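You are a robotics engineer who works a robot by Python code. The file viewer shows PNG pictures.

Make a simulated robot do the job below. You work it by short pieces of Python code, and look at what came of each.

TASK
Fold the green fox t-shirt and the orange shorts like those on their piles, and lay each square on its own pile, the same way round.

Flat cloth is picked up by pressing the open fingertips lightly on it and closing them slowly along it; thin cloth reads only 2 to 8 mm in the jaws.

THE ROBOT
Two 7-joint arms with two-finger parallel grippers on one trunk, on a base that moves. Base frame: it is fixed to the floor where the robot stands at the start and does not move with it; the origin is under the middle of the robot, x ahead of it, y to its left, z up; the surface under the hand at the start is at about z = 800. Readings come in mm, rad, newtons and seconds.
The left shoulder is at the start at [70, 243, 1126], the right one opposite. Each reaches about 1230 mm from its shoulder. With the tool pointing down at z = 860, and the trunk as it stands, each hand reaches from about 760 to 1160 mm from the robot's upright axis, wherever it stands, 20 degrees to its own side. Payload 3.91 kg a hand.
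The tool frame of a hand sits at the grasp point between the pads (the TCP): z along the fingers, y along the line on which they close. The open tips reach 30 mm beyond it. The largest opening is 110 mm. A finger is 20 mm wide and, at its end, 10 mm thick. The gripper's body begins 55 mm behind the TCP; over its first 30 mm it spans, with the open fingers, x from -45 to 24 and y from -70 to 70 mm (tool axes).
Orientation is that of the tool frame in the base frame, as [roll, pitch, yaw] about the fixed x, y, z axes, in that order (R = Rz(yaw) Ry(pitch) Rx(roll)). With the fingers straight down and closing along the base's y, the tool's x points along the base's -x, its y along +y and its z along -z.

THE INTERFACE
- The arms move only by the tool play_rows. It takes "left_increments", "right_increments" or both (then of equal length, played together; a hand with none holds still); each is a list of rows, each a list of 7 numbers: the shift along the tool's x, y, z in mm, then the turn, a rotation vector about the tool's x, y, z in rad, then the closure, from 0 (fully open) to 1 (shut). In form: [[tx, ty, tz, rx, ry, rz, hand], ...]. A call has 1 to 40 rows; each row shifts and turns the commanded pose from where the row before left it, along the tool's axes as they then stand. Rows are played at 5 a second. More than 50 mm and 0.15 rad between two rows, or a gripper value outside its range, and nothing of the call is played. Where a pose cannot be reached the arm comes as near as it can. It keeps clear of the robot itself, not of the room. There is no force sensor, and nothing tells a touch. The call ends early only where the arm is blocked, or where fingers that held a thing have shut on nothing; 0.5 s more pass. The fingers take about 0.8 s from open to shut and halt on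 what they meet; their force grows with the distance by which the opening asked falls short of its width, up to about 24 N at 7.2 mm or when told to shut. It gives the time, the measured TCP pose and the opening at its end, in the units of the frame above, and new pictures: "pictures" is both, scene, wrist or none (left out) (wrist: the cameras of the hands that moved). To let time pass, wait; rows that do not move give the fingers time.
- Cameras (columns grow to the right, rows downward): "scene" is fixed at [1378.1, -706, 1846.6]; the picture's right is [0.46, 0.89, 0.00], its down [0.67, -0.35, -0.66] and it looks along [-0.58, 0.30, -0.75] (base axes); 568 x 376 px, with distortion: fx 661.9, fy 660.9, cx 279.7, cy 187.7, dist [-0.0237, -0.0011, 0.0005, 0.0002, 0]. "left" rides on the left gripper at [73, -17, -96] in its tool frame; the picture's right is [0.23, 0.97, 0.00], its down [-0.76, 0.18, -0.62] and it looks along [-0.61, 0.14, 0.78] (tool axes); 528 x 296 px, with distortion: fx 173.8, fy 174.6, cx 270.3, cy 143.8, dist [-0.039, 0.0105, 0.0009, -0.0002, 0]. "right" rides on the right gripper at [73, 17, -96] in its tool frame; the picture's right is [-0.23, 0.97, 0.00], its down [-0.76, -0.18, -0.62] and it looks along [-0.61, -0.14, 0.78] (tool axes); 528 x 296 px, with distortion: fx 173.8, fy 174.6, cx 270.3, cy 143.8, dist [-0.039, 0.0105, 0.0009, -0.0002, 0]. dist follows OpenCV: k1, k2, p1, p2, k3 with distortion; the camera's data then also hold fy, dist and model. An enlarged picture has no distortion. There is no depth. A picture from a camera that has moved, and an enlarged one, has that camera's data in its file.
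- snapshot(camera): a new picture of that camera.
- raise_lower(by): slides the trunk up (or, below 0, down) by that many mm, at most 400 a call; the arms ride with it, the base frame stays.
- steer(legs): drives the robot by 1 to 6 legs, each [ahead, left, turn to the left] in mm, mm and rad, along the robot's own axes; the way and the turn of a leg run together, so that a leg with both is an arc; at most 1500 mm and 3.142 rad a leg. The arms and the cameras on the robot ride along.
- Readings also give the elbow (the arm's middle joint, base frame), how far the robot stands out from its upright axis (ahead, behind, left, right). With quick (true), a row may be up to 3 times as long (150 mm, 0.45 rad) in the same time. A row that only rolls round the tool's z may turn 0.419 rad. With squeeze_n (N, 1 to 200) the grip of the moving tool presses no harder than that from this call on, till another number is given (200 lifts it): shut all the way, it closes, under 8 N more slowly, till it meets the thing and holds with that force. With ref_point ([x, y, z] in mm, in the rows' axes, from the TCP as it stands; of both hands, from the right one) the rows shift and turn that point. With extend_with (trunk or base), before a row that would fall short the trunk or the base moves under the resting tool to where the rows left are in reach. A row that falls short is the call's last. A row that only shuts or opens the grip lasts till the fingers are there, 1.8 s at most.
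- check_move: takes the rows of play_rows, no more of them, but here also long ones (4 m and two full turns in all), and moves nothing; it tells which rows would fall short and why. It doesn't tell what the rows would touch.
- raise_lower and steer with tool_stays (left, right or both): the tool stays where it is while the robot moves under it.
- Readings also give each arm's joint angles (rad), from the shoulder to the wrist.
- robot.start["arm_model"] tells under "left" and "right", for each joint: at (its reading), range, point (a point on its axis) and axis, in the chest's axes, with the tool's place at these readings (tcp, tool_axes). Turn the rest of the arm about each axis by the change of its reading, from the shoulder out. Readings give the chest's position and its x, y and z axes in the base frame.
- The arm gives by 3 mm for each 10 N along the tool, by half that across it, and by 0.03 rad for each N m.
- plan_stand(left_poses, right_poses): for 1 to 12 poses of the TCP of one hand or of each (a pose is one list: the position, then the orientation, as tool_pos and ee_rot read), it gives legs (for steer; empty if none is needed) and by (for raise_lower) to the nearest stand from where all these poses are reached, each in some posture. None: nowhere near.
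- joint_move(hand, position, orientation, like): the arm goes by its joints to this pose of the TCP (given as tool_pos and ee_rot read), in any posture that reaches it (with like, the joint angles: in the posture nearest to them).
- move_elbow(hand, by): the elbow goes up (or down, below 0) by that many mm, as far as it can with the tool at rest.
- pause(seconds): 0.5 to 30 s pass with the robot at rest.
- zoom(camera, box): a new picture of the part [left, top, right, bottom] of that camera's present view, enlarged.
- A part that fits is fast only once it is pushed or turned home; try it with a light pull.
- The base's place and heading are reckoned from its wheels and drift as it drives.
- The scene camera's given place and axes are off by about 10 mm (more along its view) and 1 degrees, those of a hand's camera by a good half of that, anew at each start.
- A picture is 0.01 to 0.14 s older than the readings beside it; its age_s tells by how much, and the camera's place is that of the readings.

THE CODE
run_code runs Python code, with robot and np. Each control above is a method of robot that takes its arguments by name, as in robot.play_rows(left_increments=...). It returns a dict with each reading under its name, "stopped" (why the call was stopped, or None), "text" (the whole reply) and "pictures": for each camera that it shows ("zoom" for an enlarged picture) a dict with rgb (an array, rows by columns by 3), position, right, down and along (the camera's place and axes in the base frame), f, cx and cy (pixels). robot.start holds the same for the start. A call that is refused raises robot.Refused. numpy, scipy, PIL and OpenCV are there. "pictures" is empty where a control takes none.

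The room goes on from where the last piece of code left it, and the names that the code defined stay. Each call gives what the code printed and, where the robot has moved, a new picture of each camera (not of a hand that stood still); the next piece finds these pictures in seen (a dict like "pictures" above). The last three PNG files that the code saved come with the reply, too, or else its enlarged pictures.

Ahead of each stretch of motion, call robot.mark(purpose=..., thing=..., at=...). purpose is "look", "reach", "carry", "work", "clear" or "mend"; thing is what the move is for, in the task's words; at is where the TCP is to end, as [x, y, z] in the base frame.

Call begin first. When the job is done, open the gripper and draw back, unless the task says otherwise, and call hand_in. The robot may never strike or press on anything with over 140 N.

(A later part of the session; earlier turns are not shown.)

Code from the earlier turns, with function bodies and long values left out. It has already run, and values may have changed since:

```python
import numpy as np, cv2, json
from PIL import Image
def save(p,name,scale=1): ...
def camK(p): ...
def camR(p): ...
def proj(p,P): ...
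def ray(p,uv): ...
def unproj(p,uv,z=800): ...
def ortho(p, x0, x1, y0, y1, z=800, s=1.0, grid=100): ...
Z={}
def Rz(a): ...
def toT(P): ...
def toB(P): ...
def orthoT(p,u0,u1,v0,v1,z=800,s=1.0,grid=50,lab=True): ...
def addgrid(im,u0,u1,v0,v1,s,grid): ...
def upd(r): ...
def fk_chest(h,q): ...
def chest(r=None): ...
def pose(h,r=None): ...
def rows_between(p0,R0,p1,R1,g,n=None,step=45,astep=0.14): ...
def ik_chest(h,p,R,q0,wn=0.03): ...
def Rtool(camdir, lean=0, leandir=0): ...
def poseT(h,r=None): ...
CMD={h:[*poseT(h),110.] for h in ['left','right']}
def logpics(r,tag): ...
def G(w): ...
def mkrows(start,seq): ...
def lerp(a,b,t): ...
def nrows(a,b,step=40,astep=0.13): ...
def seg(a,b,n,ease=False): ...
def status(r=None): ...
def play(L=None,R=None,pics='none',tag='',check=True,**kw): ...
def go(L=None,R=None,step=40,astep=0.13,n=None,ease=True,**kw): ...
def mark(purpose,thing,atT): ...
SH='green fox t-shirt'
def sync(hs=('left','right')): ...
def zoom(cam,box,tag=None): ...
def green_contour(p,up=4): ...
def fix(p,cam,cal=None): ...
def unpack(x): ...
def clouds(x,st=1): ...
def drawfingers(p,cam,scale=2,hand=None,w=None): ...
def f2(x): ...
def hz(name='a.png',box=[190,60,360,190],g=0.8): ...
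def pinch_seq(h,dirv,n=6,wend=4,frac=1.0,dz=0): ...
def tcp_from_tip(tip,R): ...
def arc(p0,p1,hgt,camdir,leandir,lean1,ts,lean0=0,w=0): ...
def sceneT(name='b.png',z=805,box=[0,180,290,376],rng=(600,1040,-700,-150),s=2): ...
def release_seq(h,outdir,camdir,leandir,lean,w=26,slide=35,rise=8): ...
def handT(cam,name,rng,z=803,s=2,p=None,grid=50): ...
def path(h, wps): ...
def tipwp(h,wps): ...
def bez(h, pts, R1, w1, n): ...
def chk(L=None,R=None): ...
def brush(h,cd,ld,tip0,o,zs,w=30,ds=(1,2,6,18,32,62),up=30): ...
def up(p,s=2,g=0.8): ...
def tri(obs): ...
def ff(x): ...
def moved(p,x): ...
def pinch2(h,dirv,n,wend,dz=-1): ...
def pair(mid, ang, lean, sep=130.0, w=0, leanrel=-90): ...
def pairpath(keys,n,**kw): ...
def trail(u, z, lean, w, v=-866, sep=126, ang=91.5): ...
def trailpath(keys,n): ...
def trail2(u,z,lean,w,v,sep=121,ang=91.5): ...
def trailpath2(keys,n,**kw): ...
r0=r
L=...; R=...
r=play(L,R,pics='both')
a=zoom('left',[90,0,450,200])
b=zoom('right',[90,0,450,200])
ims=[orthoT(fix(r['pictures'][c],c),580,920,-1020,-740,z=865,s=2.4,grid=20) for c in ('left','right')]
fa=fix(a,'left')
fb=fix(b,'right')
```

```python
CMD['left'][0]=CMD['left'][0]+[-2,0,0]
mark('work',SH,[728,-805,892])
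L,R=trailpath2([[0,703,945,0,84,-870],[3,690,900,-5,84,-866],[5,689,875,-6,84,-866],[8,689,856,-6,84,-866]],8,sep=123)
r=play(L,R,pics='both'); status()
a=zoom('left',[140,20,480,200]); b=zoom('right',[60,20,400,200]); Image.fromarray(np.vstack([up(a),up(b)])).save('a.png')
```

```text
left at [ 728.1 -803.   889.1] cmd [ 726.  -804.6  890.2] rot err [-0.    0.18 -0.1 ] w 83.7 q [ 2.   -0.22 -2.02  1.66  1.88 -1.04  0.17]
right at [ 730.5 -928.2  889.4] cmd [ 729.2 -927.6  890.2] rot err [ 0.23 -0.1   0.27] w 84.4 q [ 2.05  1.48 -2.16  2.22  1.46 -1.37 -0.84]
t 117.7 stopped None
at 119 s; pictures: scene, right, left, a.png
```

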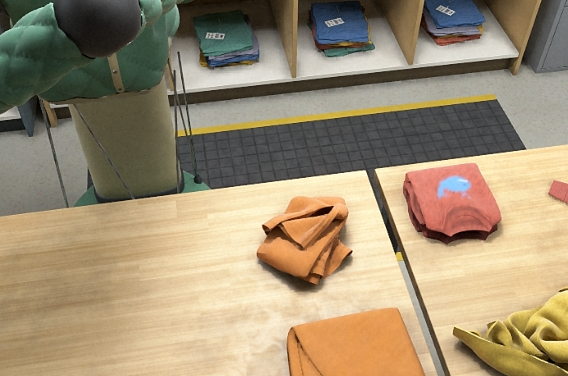

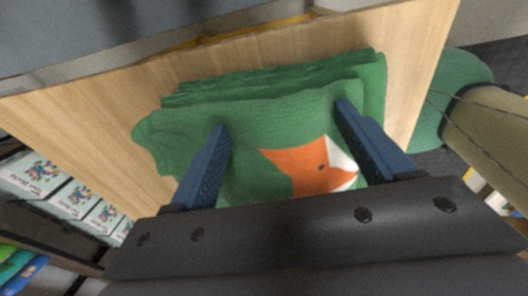

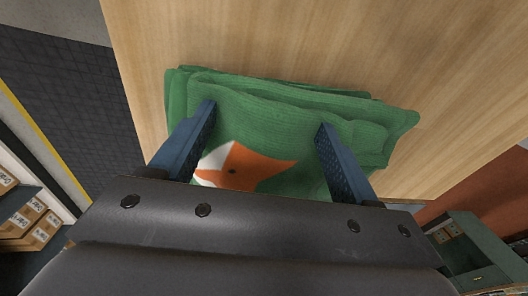

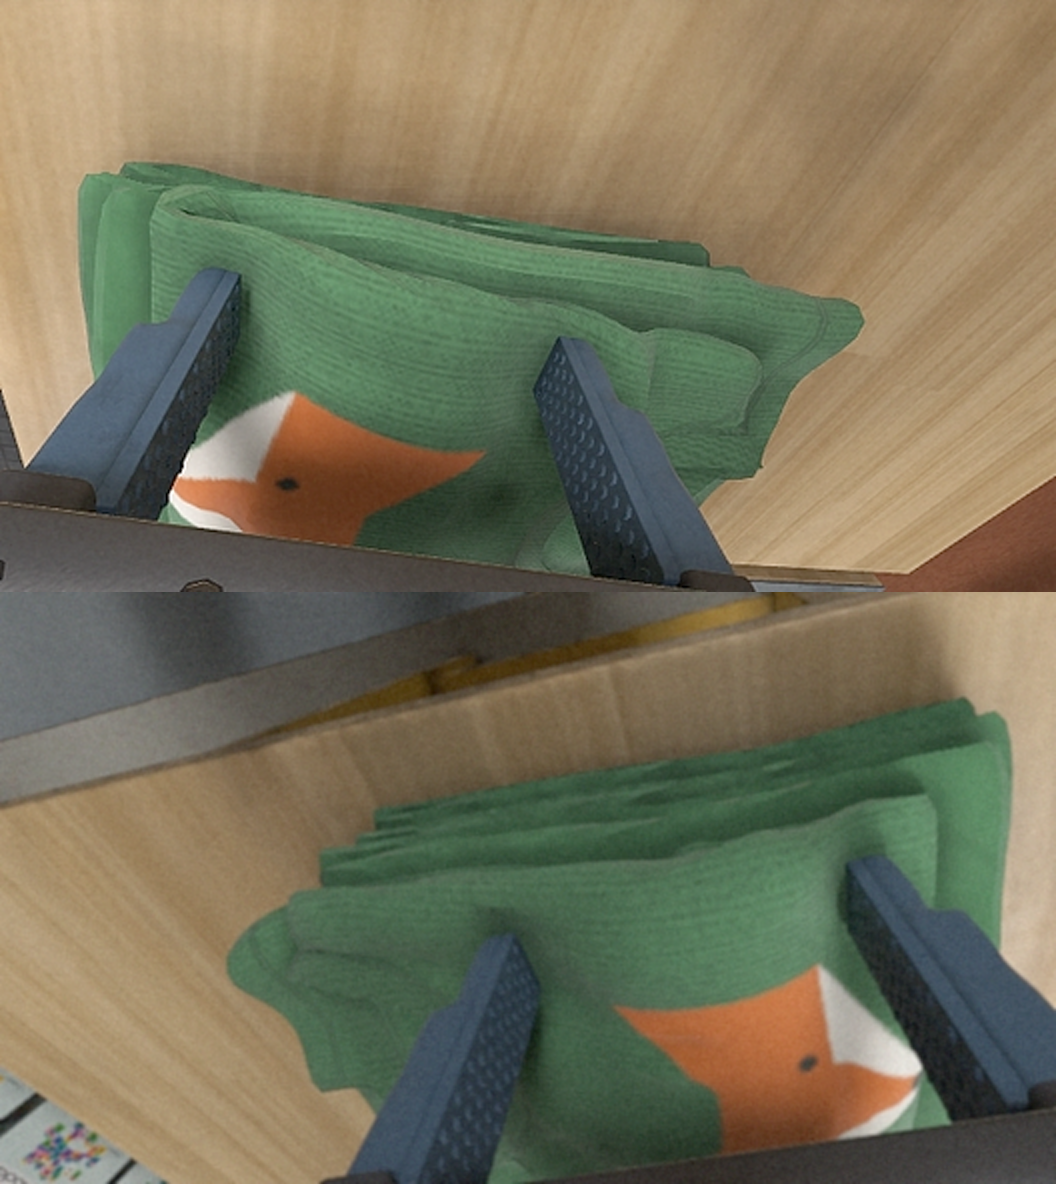

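```python
L,R=trailpath2([[0,689,856,-6,84,-866],[1,689,851.5,-5,84,-866]],2,sep=123)
r0=play(L,R,pics='both'); status()
mark('work',SH,[718,-807,886])
L,R=trailpath2([[0,689,851.5,-5,84,-866],[1,680,851.5,-5,84,-868]],3,sep=123)
r=play(L,R,pics='both'); status()
ims=[np.hstack([orthoT(fix(q['pictures'][c],c),620,910,-1000,-750,z=853,s=2.2,grid=20) for c in ('left','right')]) for q in (r0,r)]
Image.fromarray(np.vstack(ims)).save('b.png')
```

```text
left at [ 728.4 -803.7  884. ] cmd [ 726.6 -804.6  885. ] rot err [ 0.18 -0.19 -0.1 ] w 83.7 q [ 1.99 -0.22 -2.02  1.66  1.88 -1.04  0.16]
right at [ 731.1 -927.3  884.1] cmd [ 729.8 -927.5  885. ] rot err [ 0.   -0.02  0.27] w 84.4 q [ 2.04  1.46 -2.16  2.22  1.47 -1.38 -0.84]
t 119.9 stopped None
left at [ 719.5 -805.4  884.2] cmd [ 717.6 -806.6  885. ] rot err [ 0.23 -0.07 -0.1 ] w 83.7 q [ 1.99 -0.22 -2.02  1.67  1.88 -1.04  0.18]
right at [ 723.3 -929.6  883.5] cmd [ 720.8 -929.5  885. ] rot err [ 0.12 -0.07  0.27] w 84.4 q [ 2.04  1.48 -2.16  2.23  1.46 -1.38 -0.84]
t 121.6 stopped None
at 122 s; pictures: scene, right, left, b.png
```

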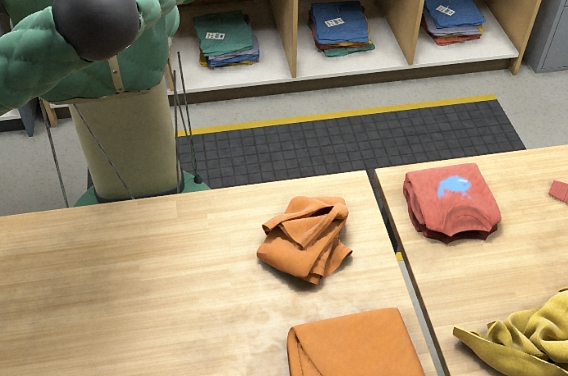

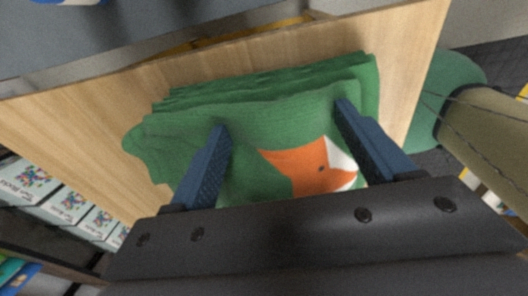

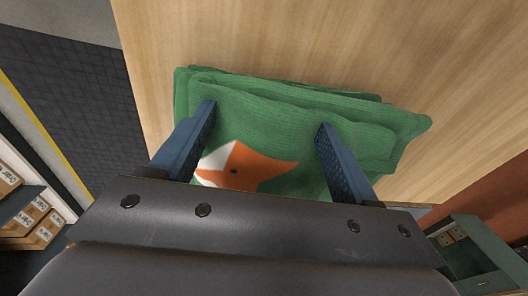

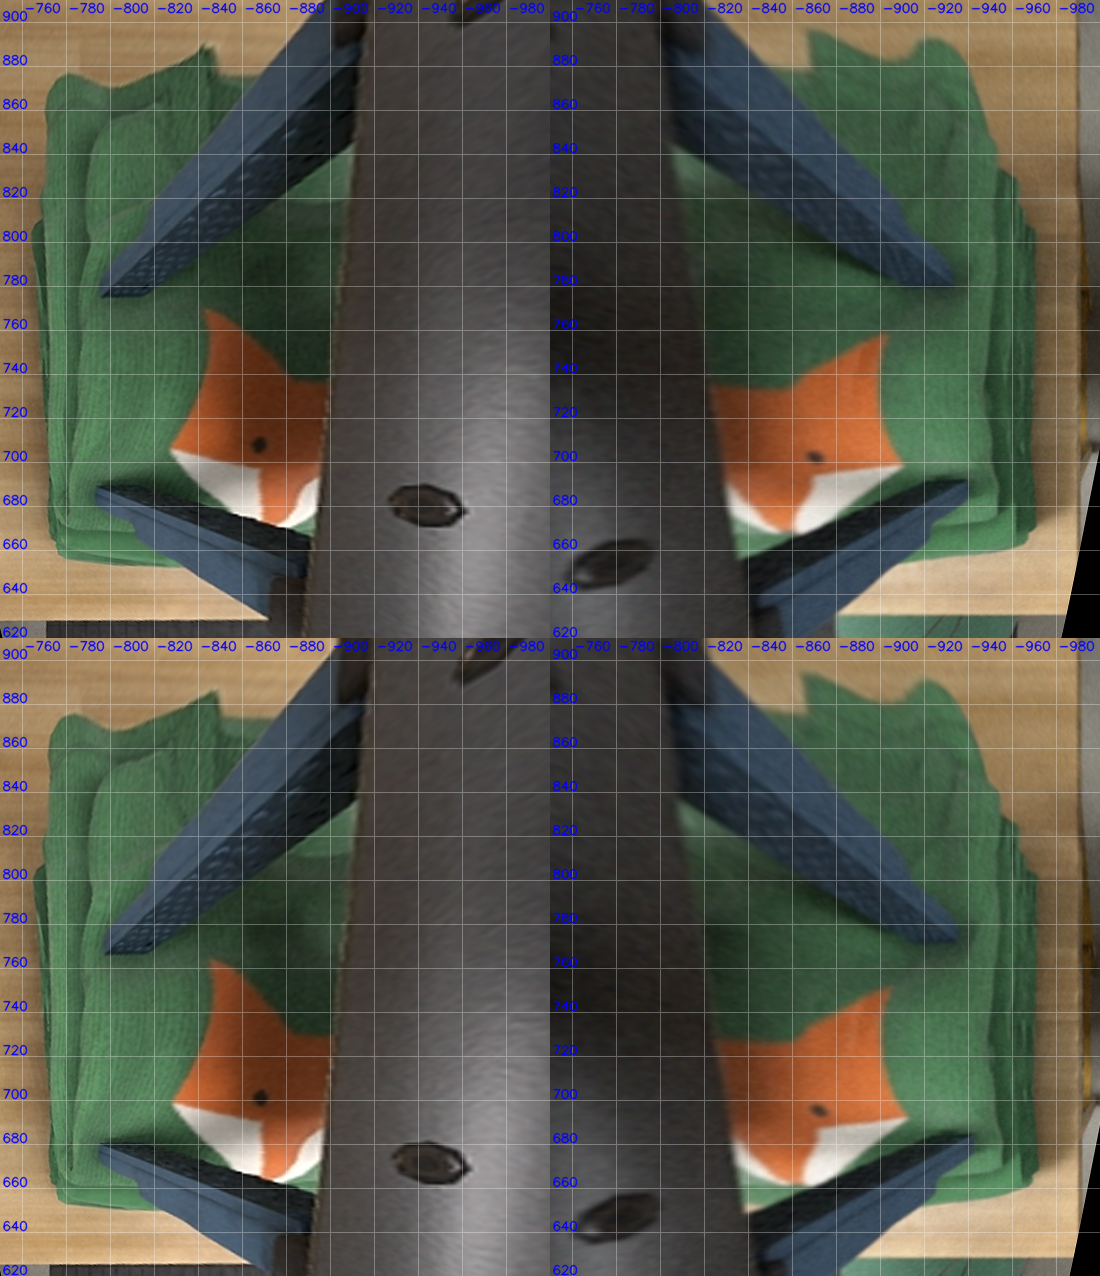

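```python
L,R=trailpath2([[0,680,851.5,-5,84,-868],[1,680,847,-4,84,-868]],2,sep=123)
r0=play(L,R,pics='both'); status()
L,R=trailpath2([[0,680,847,-4,84,-868],[1,673,847,-4,84,-869]],3,sep=123)
r=play(L,R,pics='both'); status()
ims=[np.hstack([orthoT(fix(q['pictures'][c],c),620,910,-1000,-750,z=850,s=2.2,grid=20) for c in ('left','right')]) for q in (r0,r)]
Image.fromarray(np.vstack(ims)).save('b.png')
```

```text
left at [ 720.3 -805.5  879.5] cmd [ 718.2 -806.6  879.9] rot err [-0.11 -0.1  -0.1 ] w 83.7 q [ 1.98 -0.22 -2.02  1.66  1.89 -1.04  0.17]
right at [ 723.7 -929.9  878.4] cmd [ 721.4 -929.5  879.9] rot err [ 0.41 -0.2   0.33] w 84.2 q [ 2.03  1.48 -2.16  2.22  1.47 -1.38 -0.85]
t 122.6 stopped None
left at [ 713.6 -806.4  879.1] cmd [ 711.2 -807.6  879.9] rot err [-0.11 -0.22 -0.1 ] w 83.7 q [ 1.99 -0.23 -2.02  1.67  1.89 -1.03  0.18]
right at [ 716.8 -930.7  878.4] cmd [ 714.4 -930.5  879.9] rot err [ 0.41 -0.2   0.33] w 84.4 q [ 2.03  1.49 -2.16  2.24  1.46 -1.39 -0.85]
t 123.8 stopped None
at 124 s; pictures: scene, right, left, b.png
```

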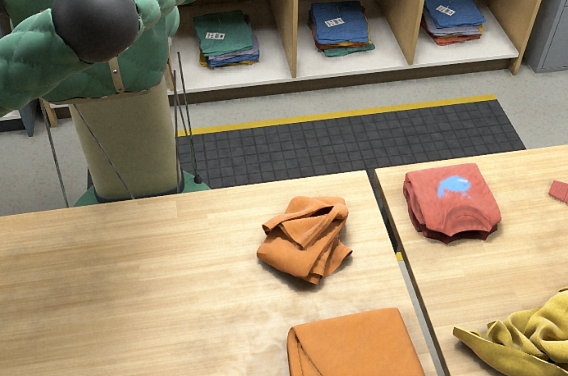

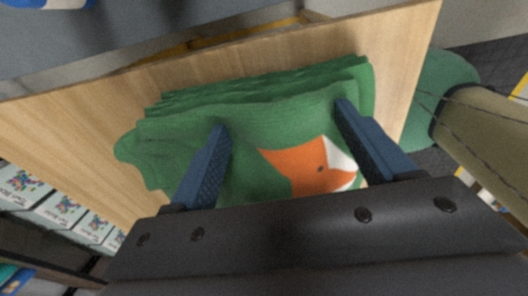

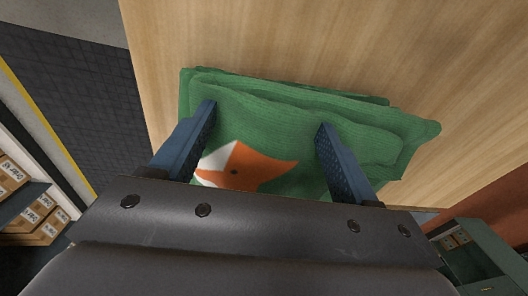

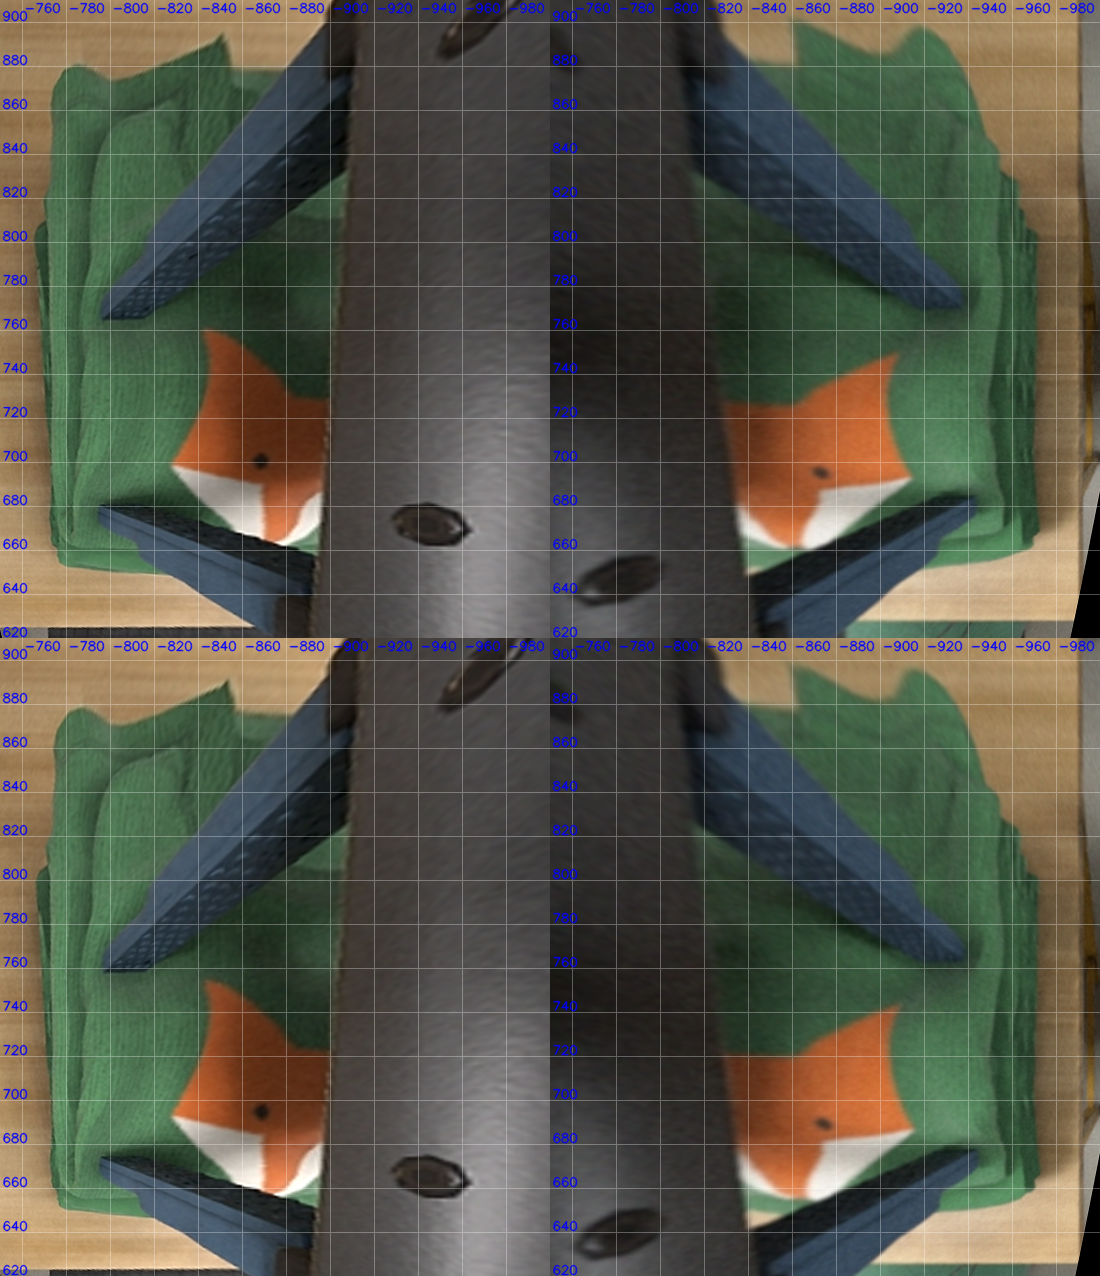

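```python
mark('clear',SH,[735,-805,985])
L,R=pairpath([[0,714.9,-869,849.9,91.5,-4],[1,715,-869,872,91.5,-3],[2,722,-869,920,91.5,0],[3,735,-869,960,91.5,0]],6,sep=124,w=84)
L=[[p,R_,w] for (p,R_,_),w in zip(L,[84,84,90,100,110,110])];R=[[p,R_,w] for (p,R_,_),w in zip(R,[84,84,90,100,110,110])]
r=play(L,R,pics='both'); status()
a=zoom('left',[160,20,400,190]); b=zoom('right',[160,20,400,190]); Image.fromarray(np.vstack([up(a),up(b)])).save('a.png')
ims=[orthoT(fix(p,c),600,920,-1000,-740,z=860,s=2.6,grid=20) for p,c in ((a,'left'),(b,'right'))]
Image.fromarray(np.hstack(ims)).save('b.png')
```

```text
left at [ 735.9 -806.2  990. ] cmd [ 733.4 -807.   990. ] rot err [-0.    0.02 -0.1 ] w 109.9 q [ 2.04 -0.16 -1.89  1.61  2.04 -1.2   0.04]
right at [ 739.2 -931.2  988.2] cmd [ 736.6 -931.   990. ] rot err [ 0.3  -0.31  0.27] w 109.9 q [ 2.11  1.43 -2.02  2.16  1.67 -1.59 -0.88]
t 126.8 stopped None
at 127 s; pictures: scene, right, left, a.png, b.png
```

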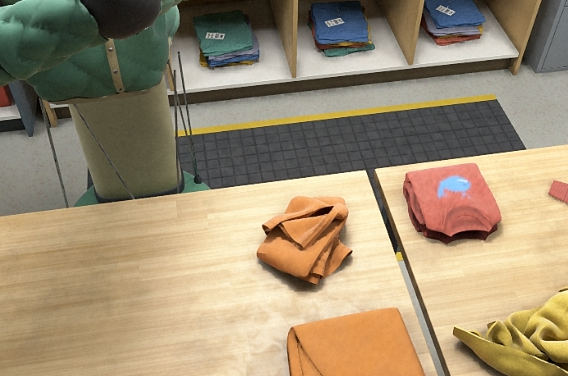

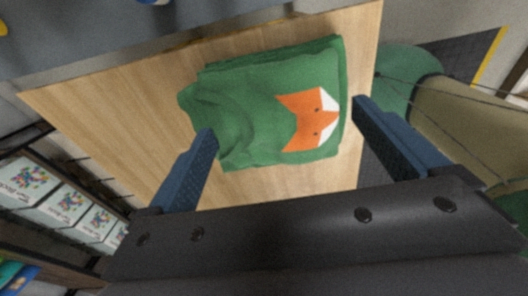

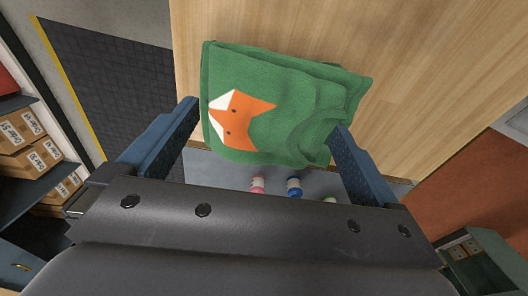

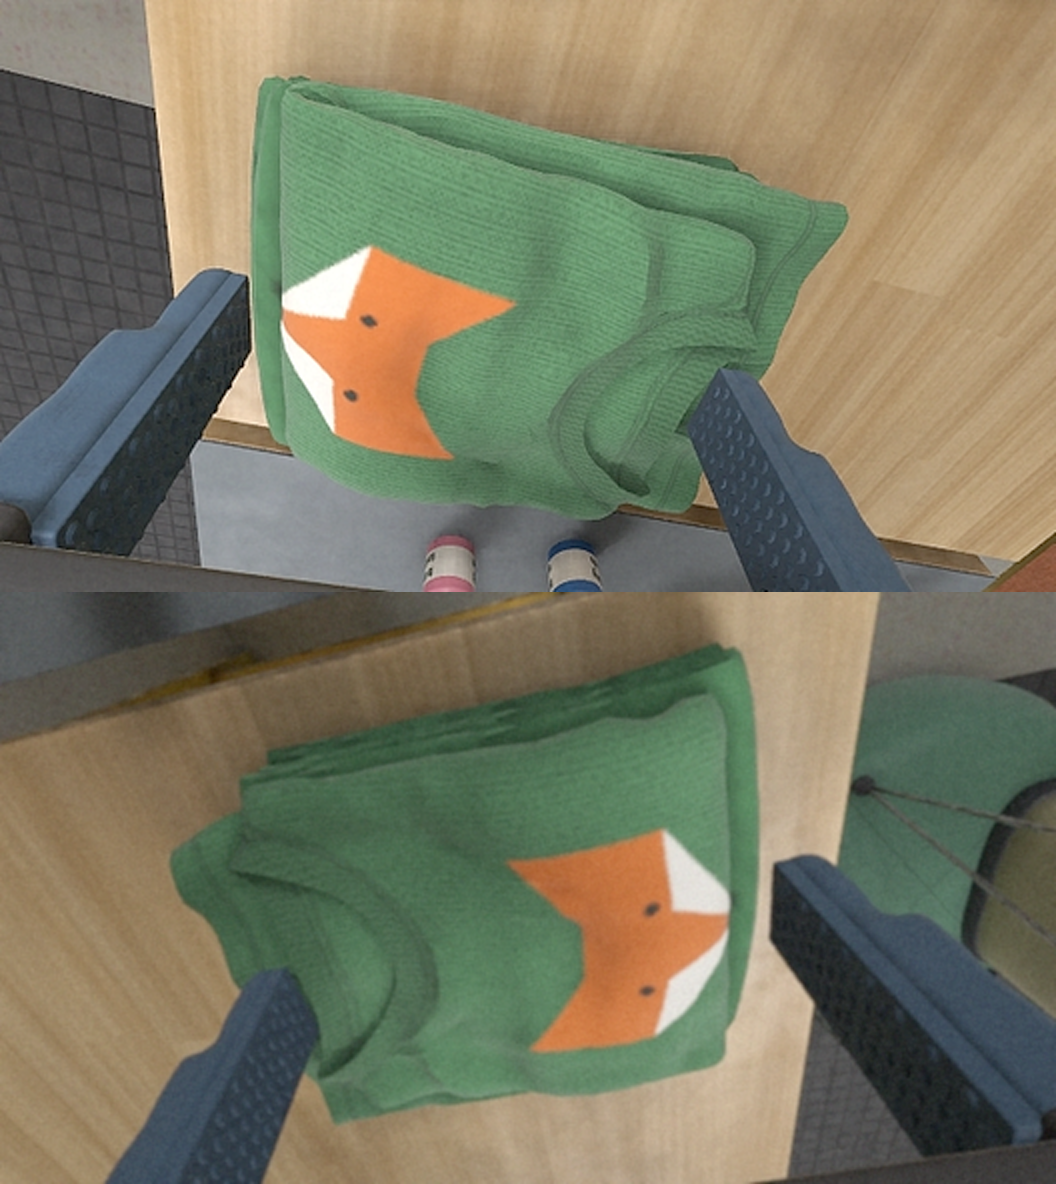

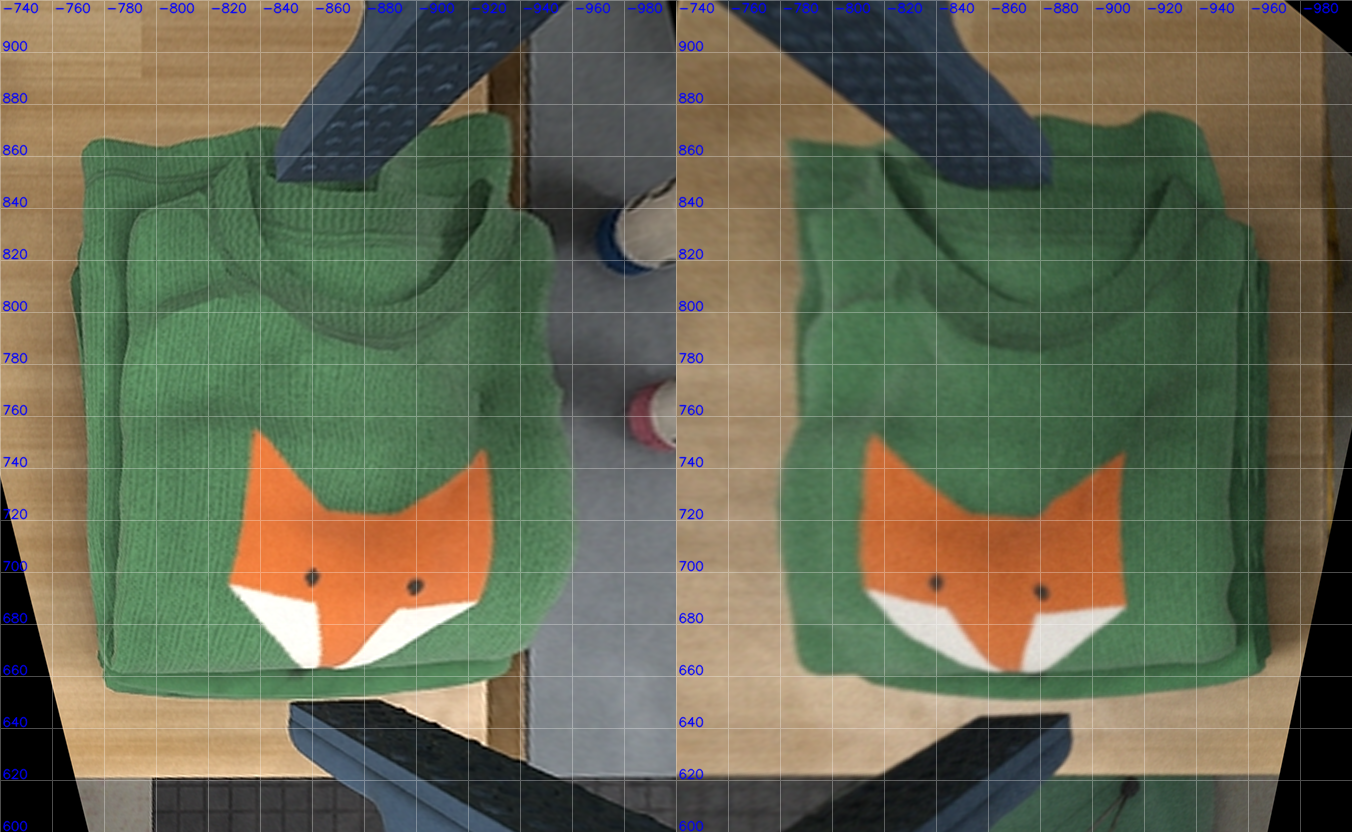

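```python
fa=fix(a,'left');fb=fix(b,'right')
for nm,p1,p2 in [('earL',(518,303),(529,1053)),('earR',(455,459),(506,862)),('eyeL',(368,321),(647,991)),('eyeR',(350,395),(652,910)),('cheekL',(371,246),(656,1036)),('cheekR',(335,434),(664,829)),('nose',(281,315),(729,912)),('hemL',(849,206),(335,1123)),('hemR',(689,512),(172,855)),('collarL',(754,344),(318,1076)),('collarR',(648,494),(231,868)),('neck',(551,425),(437,985)),('foldL',(285,92),(722,1058))]:
    print(nm,tri([(fa,np.array(p1)/2),(fb,(np.array(p2)-[0,592])/2)]))
```

```text
earL (array([ 752.49, -829.1 ,  878.09]), [0.7, 0.7])
earR (array([ 746.13, -916.57,  871.31]), [0.9, 0.9])
eyeL (array([ 698.89, -851.33,  875.68]), [0.7, 0.7])
eyeR (array([ 695.33, -888.46,  875.08]), [0.8, 0.8])
cheekL (array([ 695.88, -822.95,  872.36]), [1.1, 1.1])
cheekR (array([ 689.5 , -916.57,  869.29]), [1.4, 1.4])
nose (array([ 660.76, -869.44,  854.64]), [1.1, 1.1])
hemL (array([ 871.96, -773.26,  848.97]), [0.6, 0.6])
hemR (array([ 878.84, -938.02,  854.24]), [3.4, 3.4])
collarL (array([ 854.38, -827.92,  869.75]), [0.8, 0.8])
collarR (array([ 853.6 , -929.77,  856.47]), [0.3, 0.3])
neck (array([ 780.86, -877.24,  883.98]), [0.1, 0.1])
foldL (array([ 660.2 , -784.99,  853.51]), [0.8, 0.8])
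at 127 s; pictures: none, as the robot has not moved
```

```python
sync()
SO='orange shorts'
mark('work',SH,[757,-868,888])
L=bez('left',[[760,-720,1030],[800,-560,1050]],Rtool(60),110,10)
R=path('right',[([748,-905,965],Rtool(-88.5),90,3),([757,-869,925],Rtool(-88.5),72,3),([757,-868,886],Rtool(-88.5),72,4)])
r=play(L,R); status()
mark('clear',SH,[760,-800,1030])
L=bez('left',[[840,-430,1060],[850,-330,1050]],Rtool(10),110,9)
R=path('right',[([757,-868,915],Rtool(-88.5),72,2),([757,-868,960],Rtool(-95),90,2),([730,-840,1030],Rtool(-125),110,5)])
r=play(L,R,pics='both'); status()
a=zoom('right',[100,0,400,170]); save(a,'a.png',2)
```

```text
left at [ 799.4 -560.1 1050.4] cmd [ 800. -560. 1050.] rot err [-0.14 -0.02  0.17] w 109.9 q [ 2.05  0.31 -1.87  1.88  1.97 -1.31 -0.65]
right at [ 756.6 -868.8  886.1] cmd [ 757. -868.  886.] rot err [-0.01  0.21 -0.07] w 72.0 q [ 1.98  1.3  -2.12  2.18  1.56 -1.38 -0.74]
t 129.3 stopped None
left at [ 849.4 -329.8 1050.5] cmd [ 850. -330. 1050.] rot err [ 0.05  0.24 -0.08] w 109.9 q [ 1.99  0.71 -1.85  1.96  1.86 -1.45 -1.79]
right at [ 729.7 -840.3 1030.5] cmd [ 730. -840. 1030.] rot err [-0.01 -0.02 -0.18] w 109.9 q [ 2.14  1.31 -1.98  2.24  1.76 -1.59 -0.04]
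t 132.0 stopped None
at 132 s; pictures: scene, right, left, a.png
```

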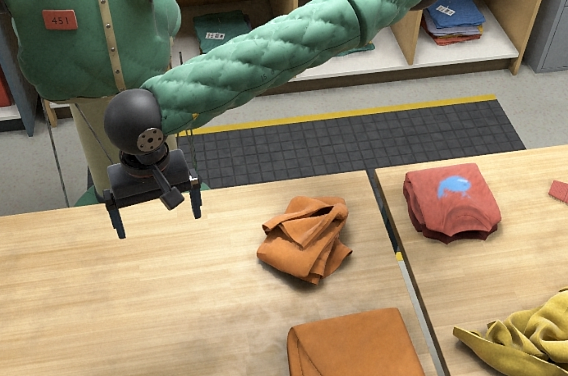

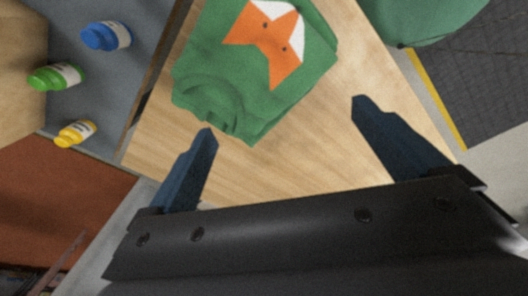

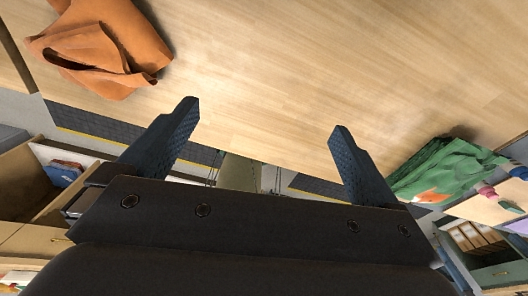

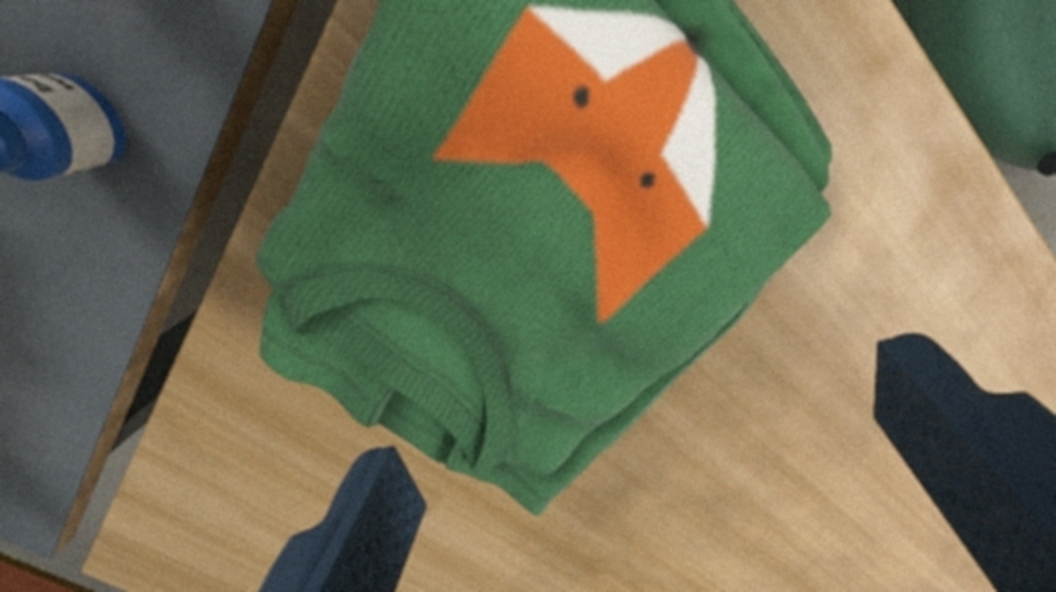

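```python
b=zoom('left',[385,125,515,215]); save(b,'a.png',2)
Z['h1']=zoom('left',[10,0,190,110]); save(Z['h1'],'b.png',2)
Z['hs']=zoom('scene',[240,185,370,295])
Image.fromarray(orthoT(fix(Z['hs'],'scene'),620,900,-210,70,z=820,s=3.4,grid=20)).save('c.png')
```

```text
at 132 s; pictures: a.png, b.png, c.png
```

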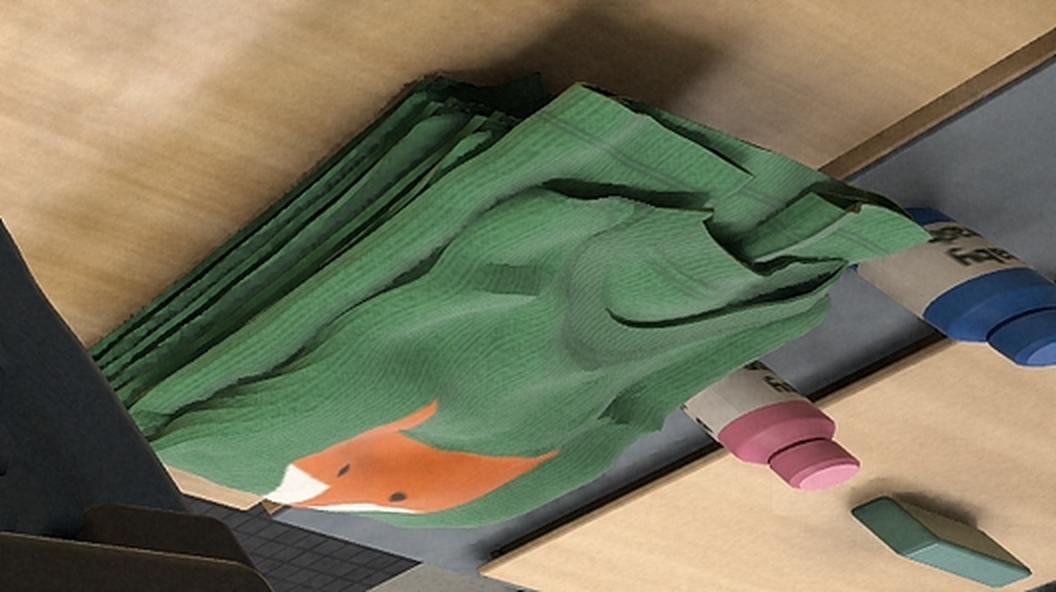

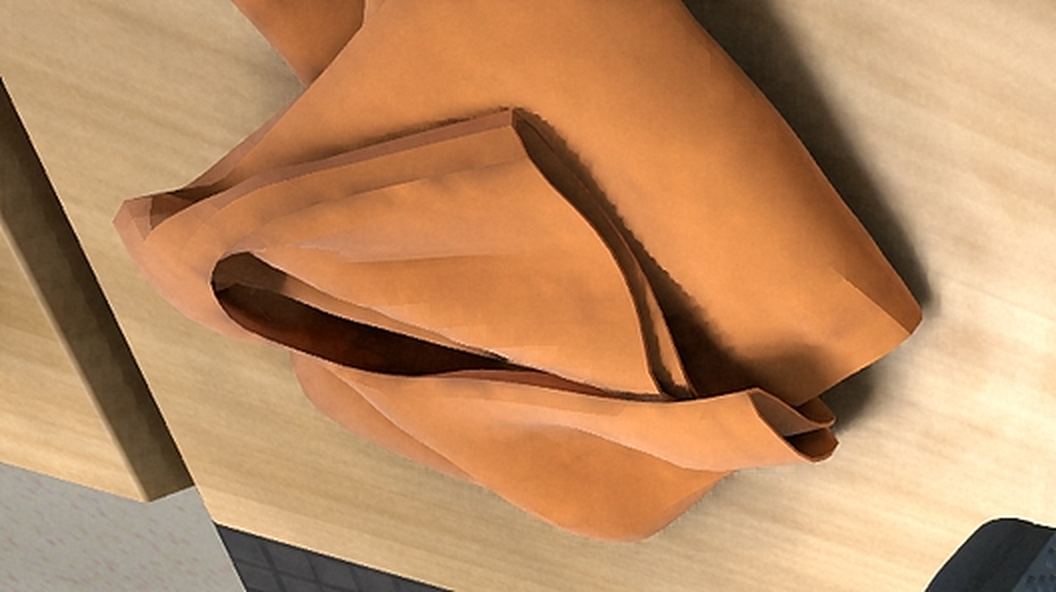

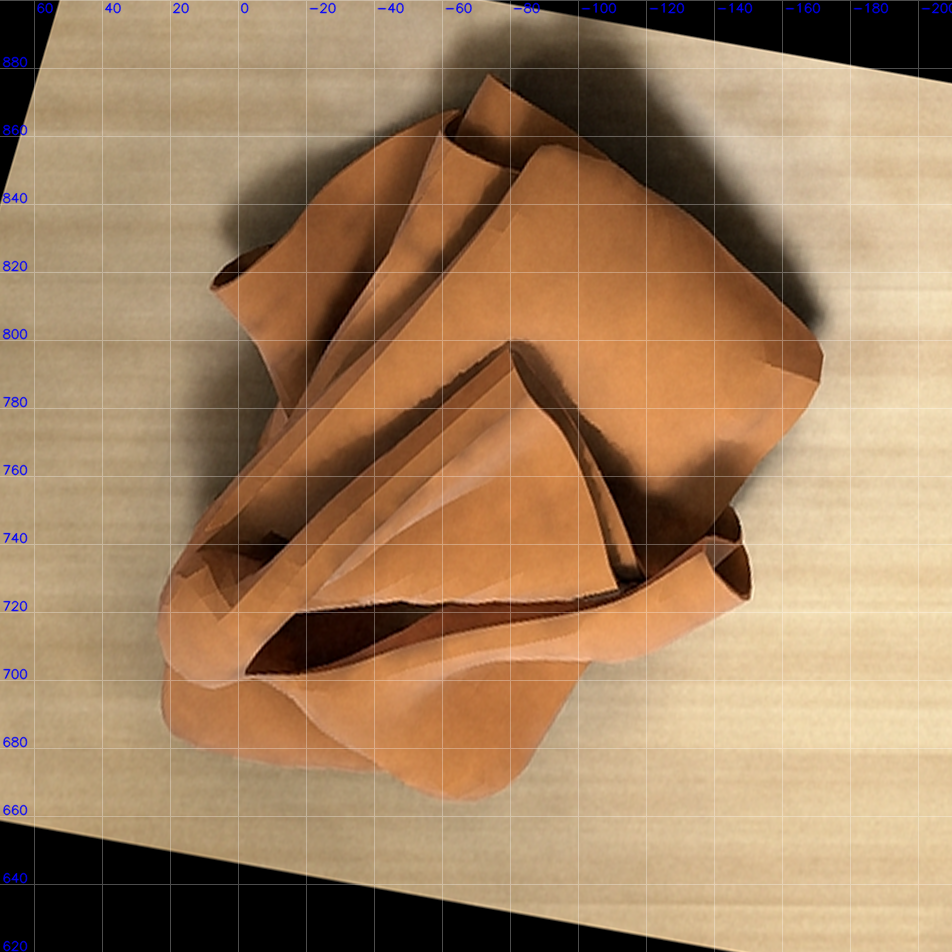

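```python
mark('reach',SO,[877,-124,1050])
r=upd(robot.steer(legs=[[28,206,-0.006]])); print(r['text']); sync()
P2={c:robot.snapshot(camera=c)['pictures'][c] for c in ('left','right')}
mark('reach',SO,[845,-30,985])
L=bez('left',[[880,-70,1030],[845,-20,985]],Rtool(20),70,11)
R=bez('right',[[800,-480,1040],[880,-260,1000]],Rtool(-90),70,11)
chk(L,R)
```

```text
time: 134.2
left_tool_pos: [796.9, -385.0, 1050.4]
left_ee_rot: [-3.14, 0.004, -0.134]
left_gripper_width: 109.9
left_joint angles: [1.993, 0.714, -1.852, 1.962, 1.861, -1.454, -1.789]
left_elbow: [711.0, 111.0, 1293.0]
right_tool_pos: [527.3, -834.5, 1030.1]
right_ee_rot: [3.142, -0.002, -2.492]
right_gripper_width: 109.9
right_joint angles: [2.14, 1.307, -1.983, 2.236, 1.763, -1.592, -0.047]
right_elbow: [86.0, -1082.0, 1207.0]
trunk travel left (down, up): [-571.0, 369.0]
robot x, y, heading: [97.3, -296.5, -0.305]
stands out: [790.0, 270.0, 660.0, 850.0]
chest position: [103.7, -298.2, 1124.8]
chest axes: [[0.9552, -0.2957, -0.0082], [0.2958, 0.9553, 0.0012], [0.0075, -0.0035, 1.0]]
every row is in reach
at 134 s; pictures: scene, right, left
```

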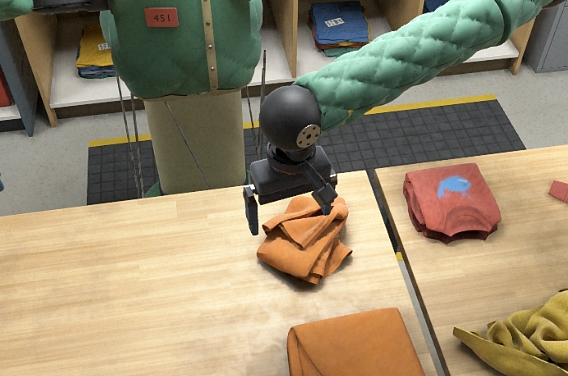

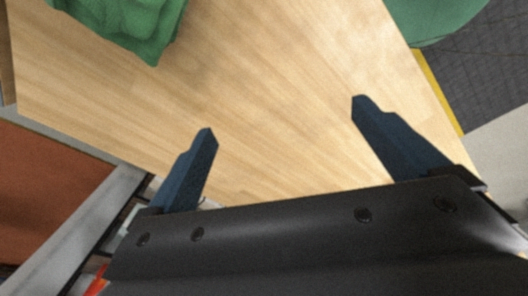

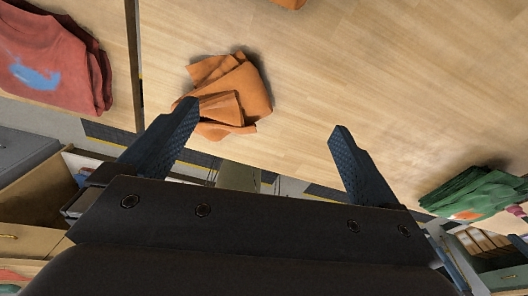

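```python
Z['h2']=zoom('left',[165,35,295,145]); save(Z['h2'],'a.png',2)
Z['h2w']=zoom('left',[100,0,380,160])
sc=zoom('scene',[230,160,440,376])
ims=[orthoT(fix(Z['h2w'],'left'),590,980,-260,130,z=800,s=2,grid=50),orthoT(fix(sc,'scene'),590,980,-260,130,z=800,s=2,grid=50)]
Image.fromarray(np.hstack(ims)).save('b.png')
```

```text
at 134 s; pictures: a.png, b.png
```

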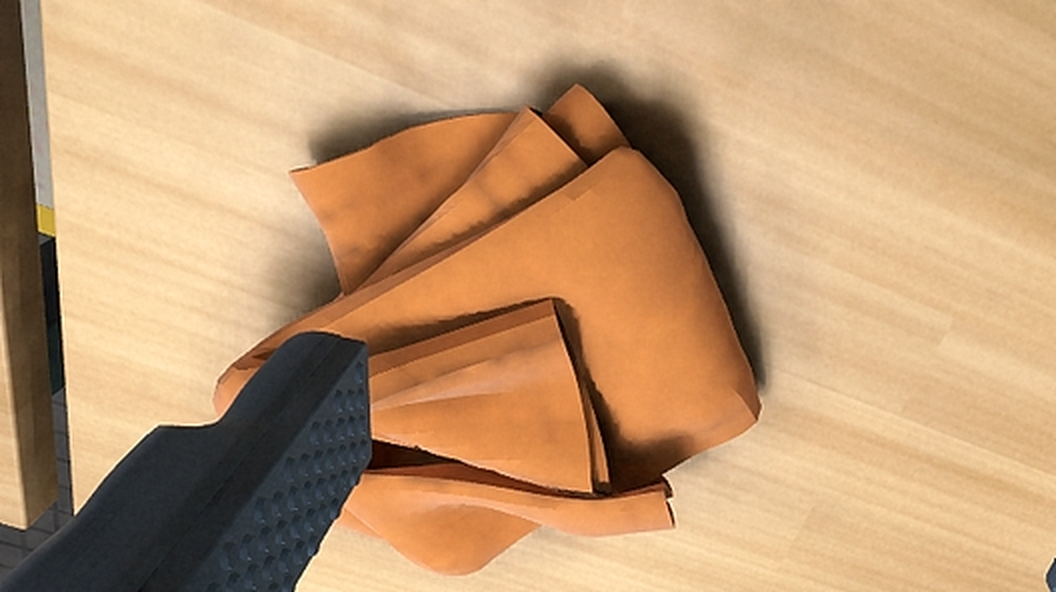

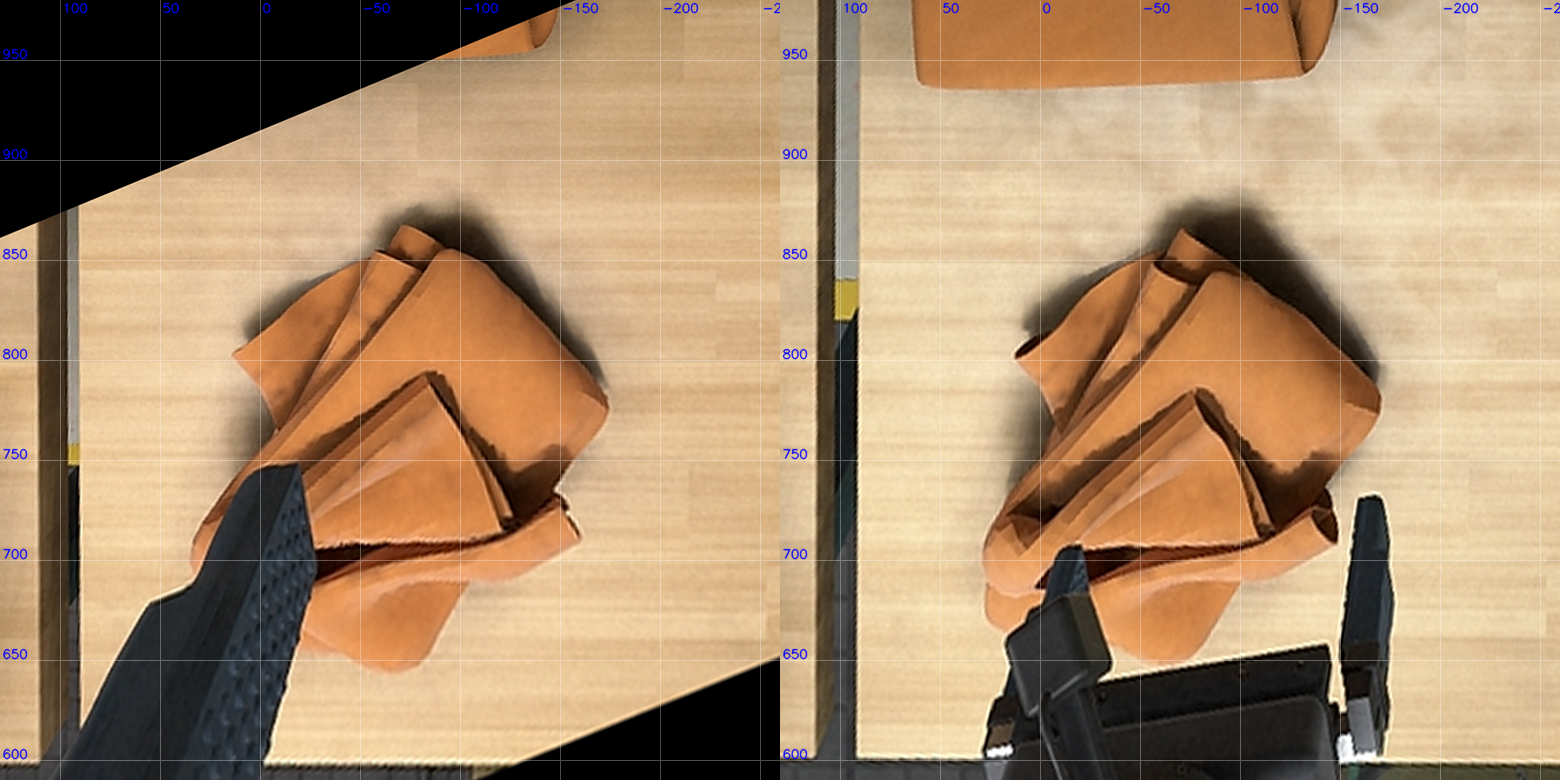

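```python
fs=fix(Z['hs'],'scene'); fl=fix(Z['h2'],'left')
save(Z['hs'],'a.png',2)
RA=Rtool(37)
mark('reach',SO,[815,-10,890])
L=bez('left',[[850,-50,1000],[822,-6,910]],RA,40,8)
R=bez('right',[[790,-600,1030],[830,-560,1020]],Rtool(-90),60,8)
r=play(L,R,pics='both'); status()
Z['h3']=zoom('left',[200,30,440,190]); save(Z['h3'],'b.png',2)
```

```text
left at [822.4  -5.9 910.2] cmd [822.  -6. 910.] rot err [ 0.16  0.12 -0.38] w 39.8 q [ 1.91  0.96 -2.02  2.14  1.64 -1.33 -1.38]
right at [ 830.  -560.6 1020.1] cmd [ 830. -560. 1020.] rot err [ 0.    0.32 -0.29] w 60.3 q [ 2.05  1.08 -1.95  2.11  1.78 -1.5  -0.58]
t 136.3 stopped None
at 136 s; pictures: scene, right, left, a.png, b.png
```

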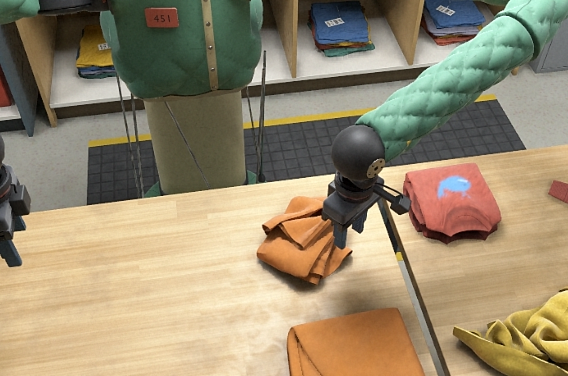

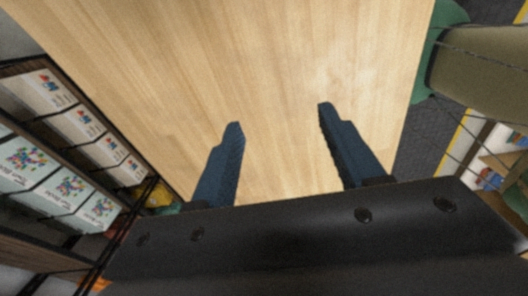

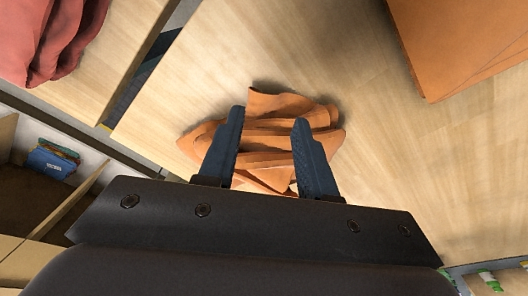

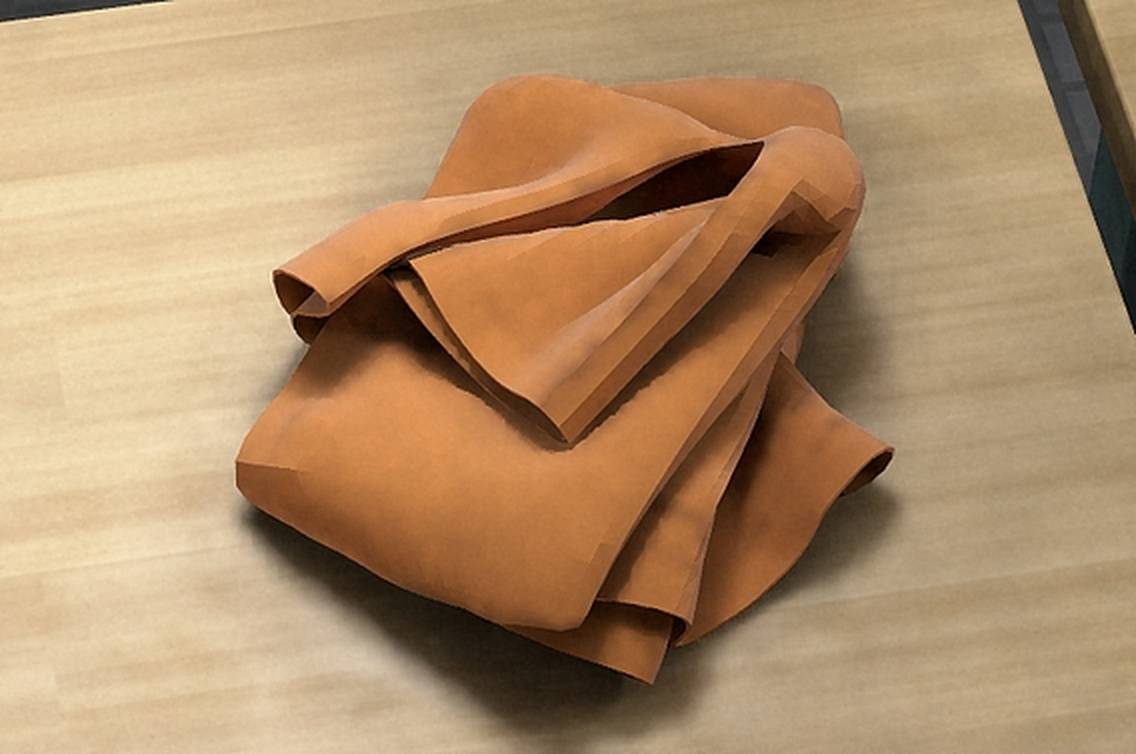

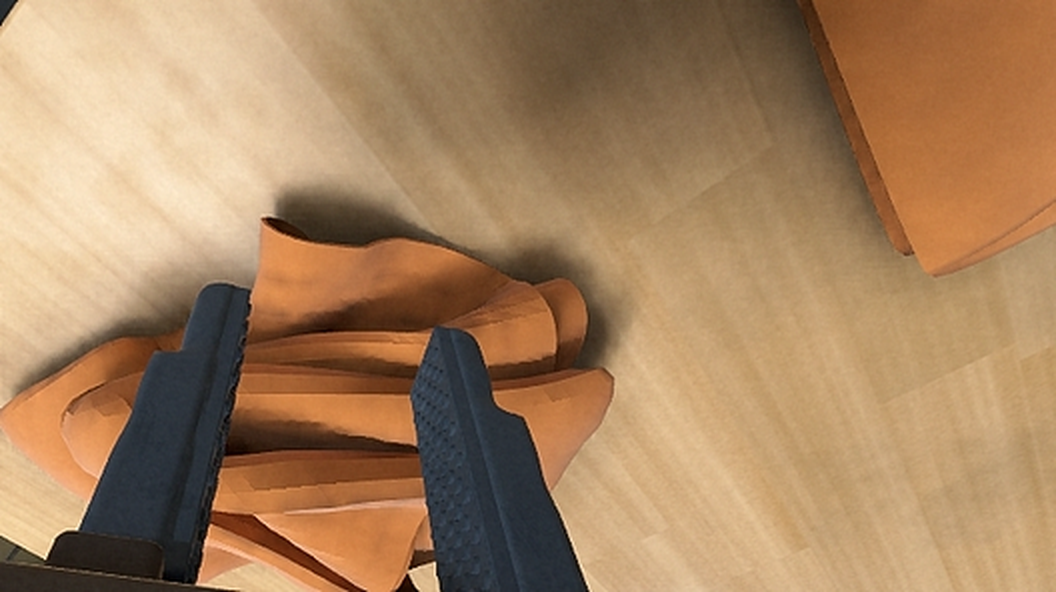

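```python
Z['h4']=zoom('left',[235,75,350,140]); save(Z['h4'],'a.png',2)
f3=fix(Z['h3'],'left')
for nm,p1,p2,p3 in [('A',(262,219),(892,449),(290,173)),('B',(566,280),(652,683),(577,85)),('cone',(531,284),(693,622),(529,108))]:
    print(nm,tri([(f3,np.array(p1)/2),(fs,np.array(p2)/2),(fl,np.array(p3)/2)]))
Image.fromarray(orthoT(fix(Z['h4'],'left'),750,900,-110,40,z=812,s=6,grid=10)).save('b.png')
```

```text
A (array([806.26,  11.04, 807.3 ]), [0.4, 0.7, 0.4])
B (array([868.64, -71.46, 805.57]), [0.7, 0.9, 0.4])
cone (array([859.12, -59.02, 816.45]), [0.1, 1.2, 1.3])
at 136 s; pictures: a.png, b.png
```

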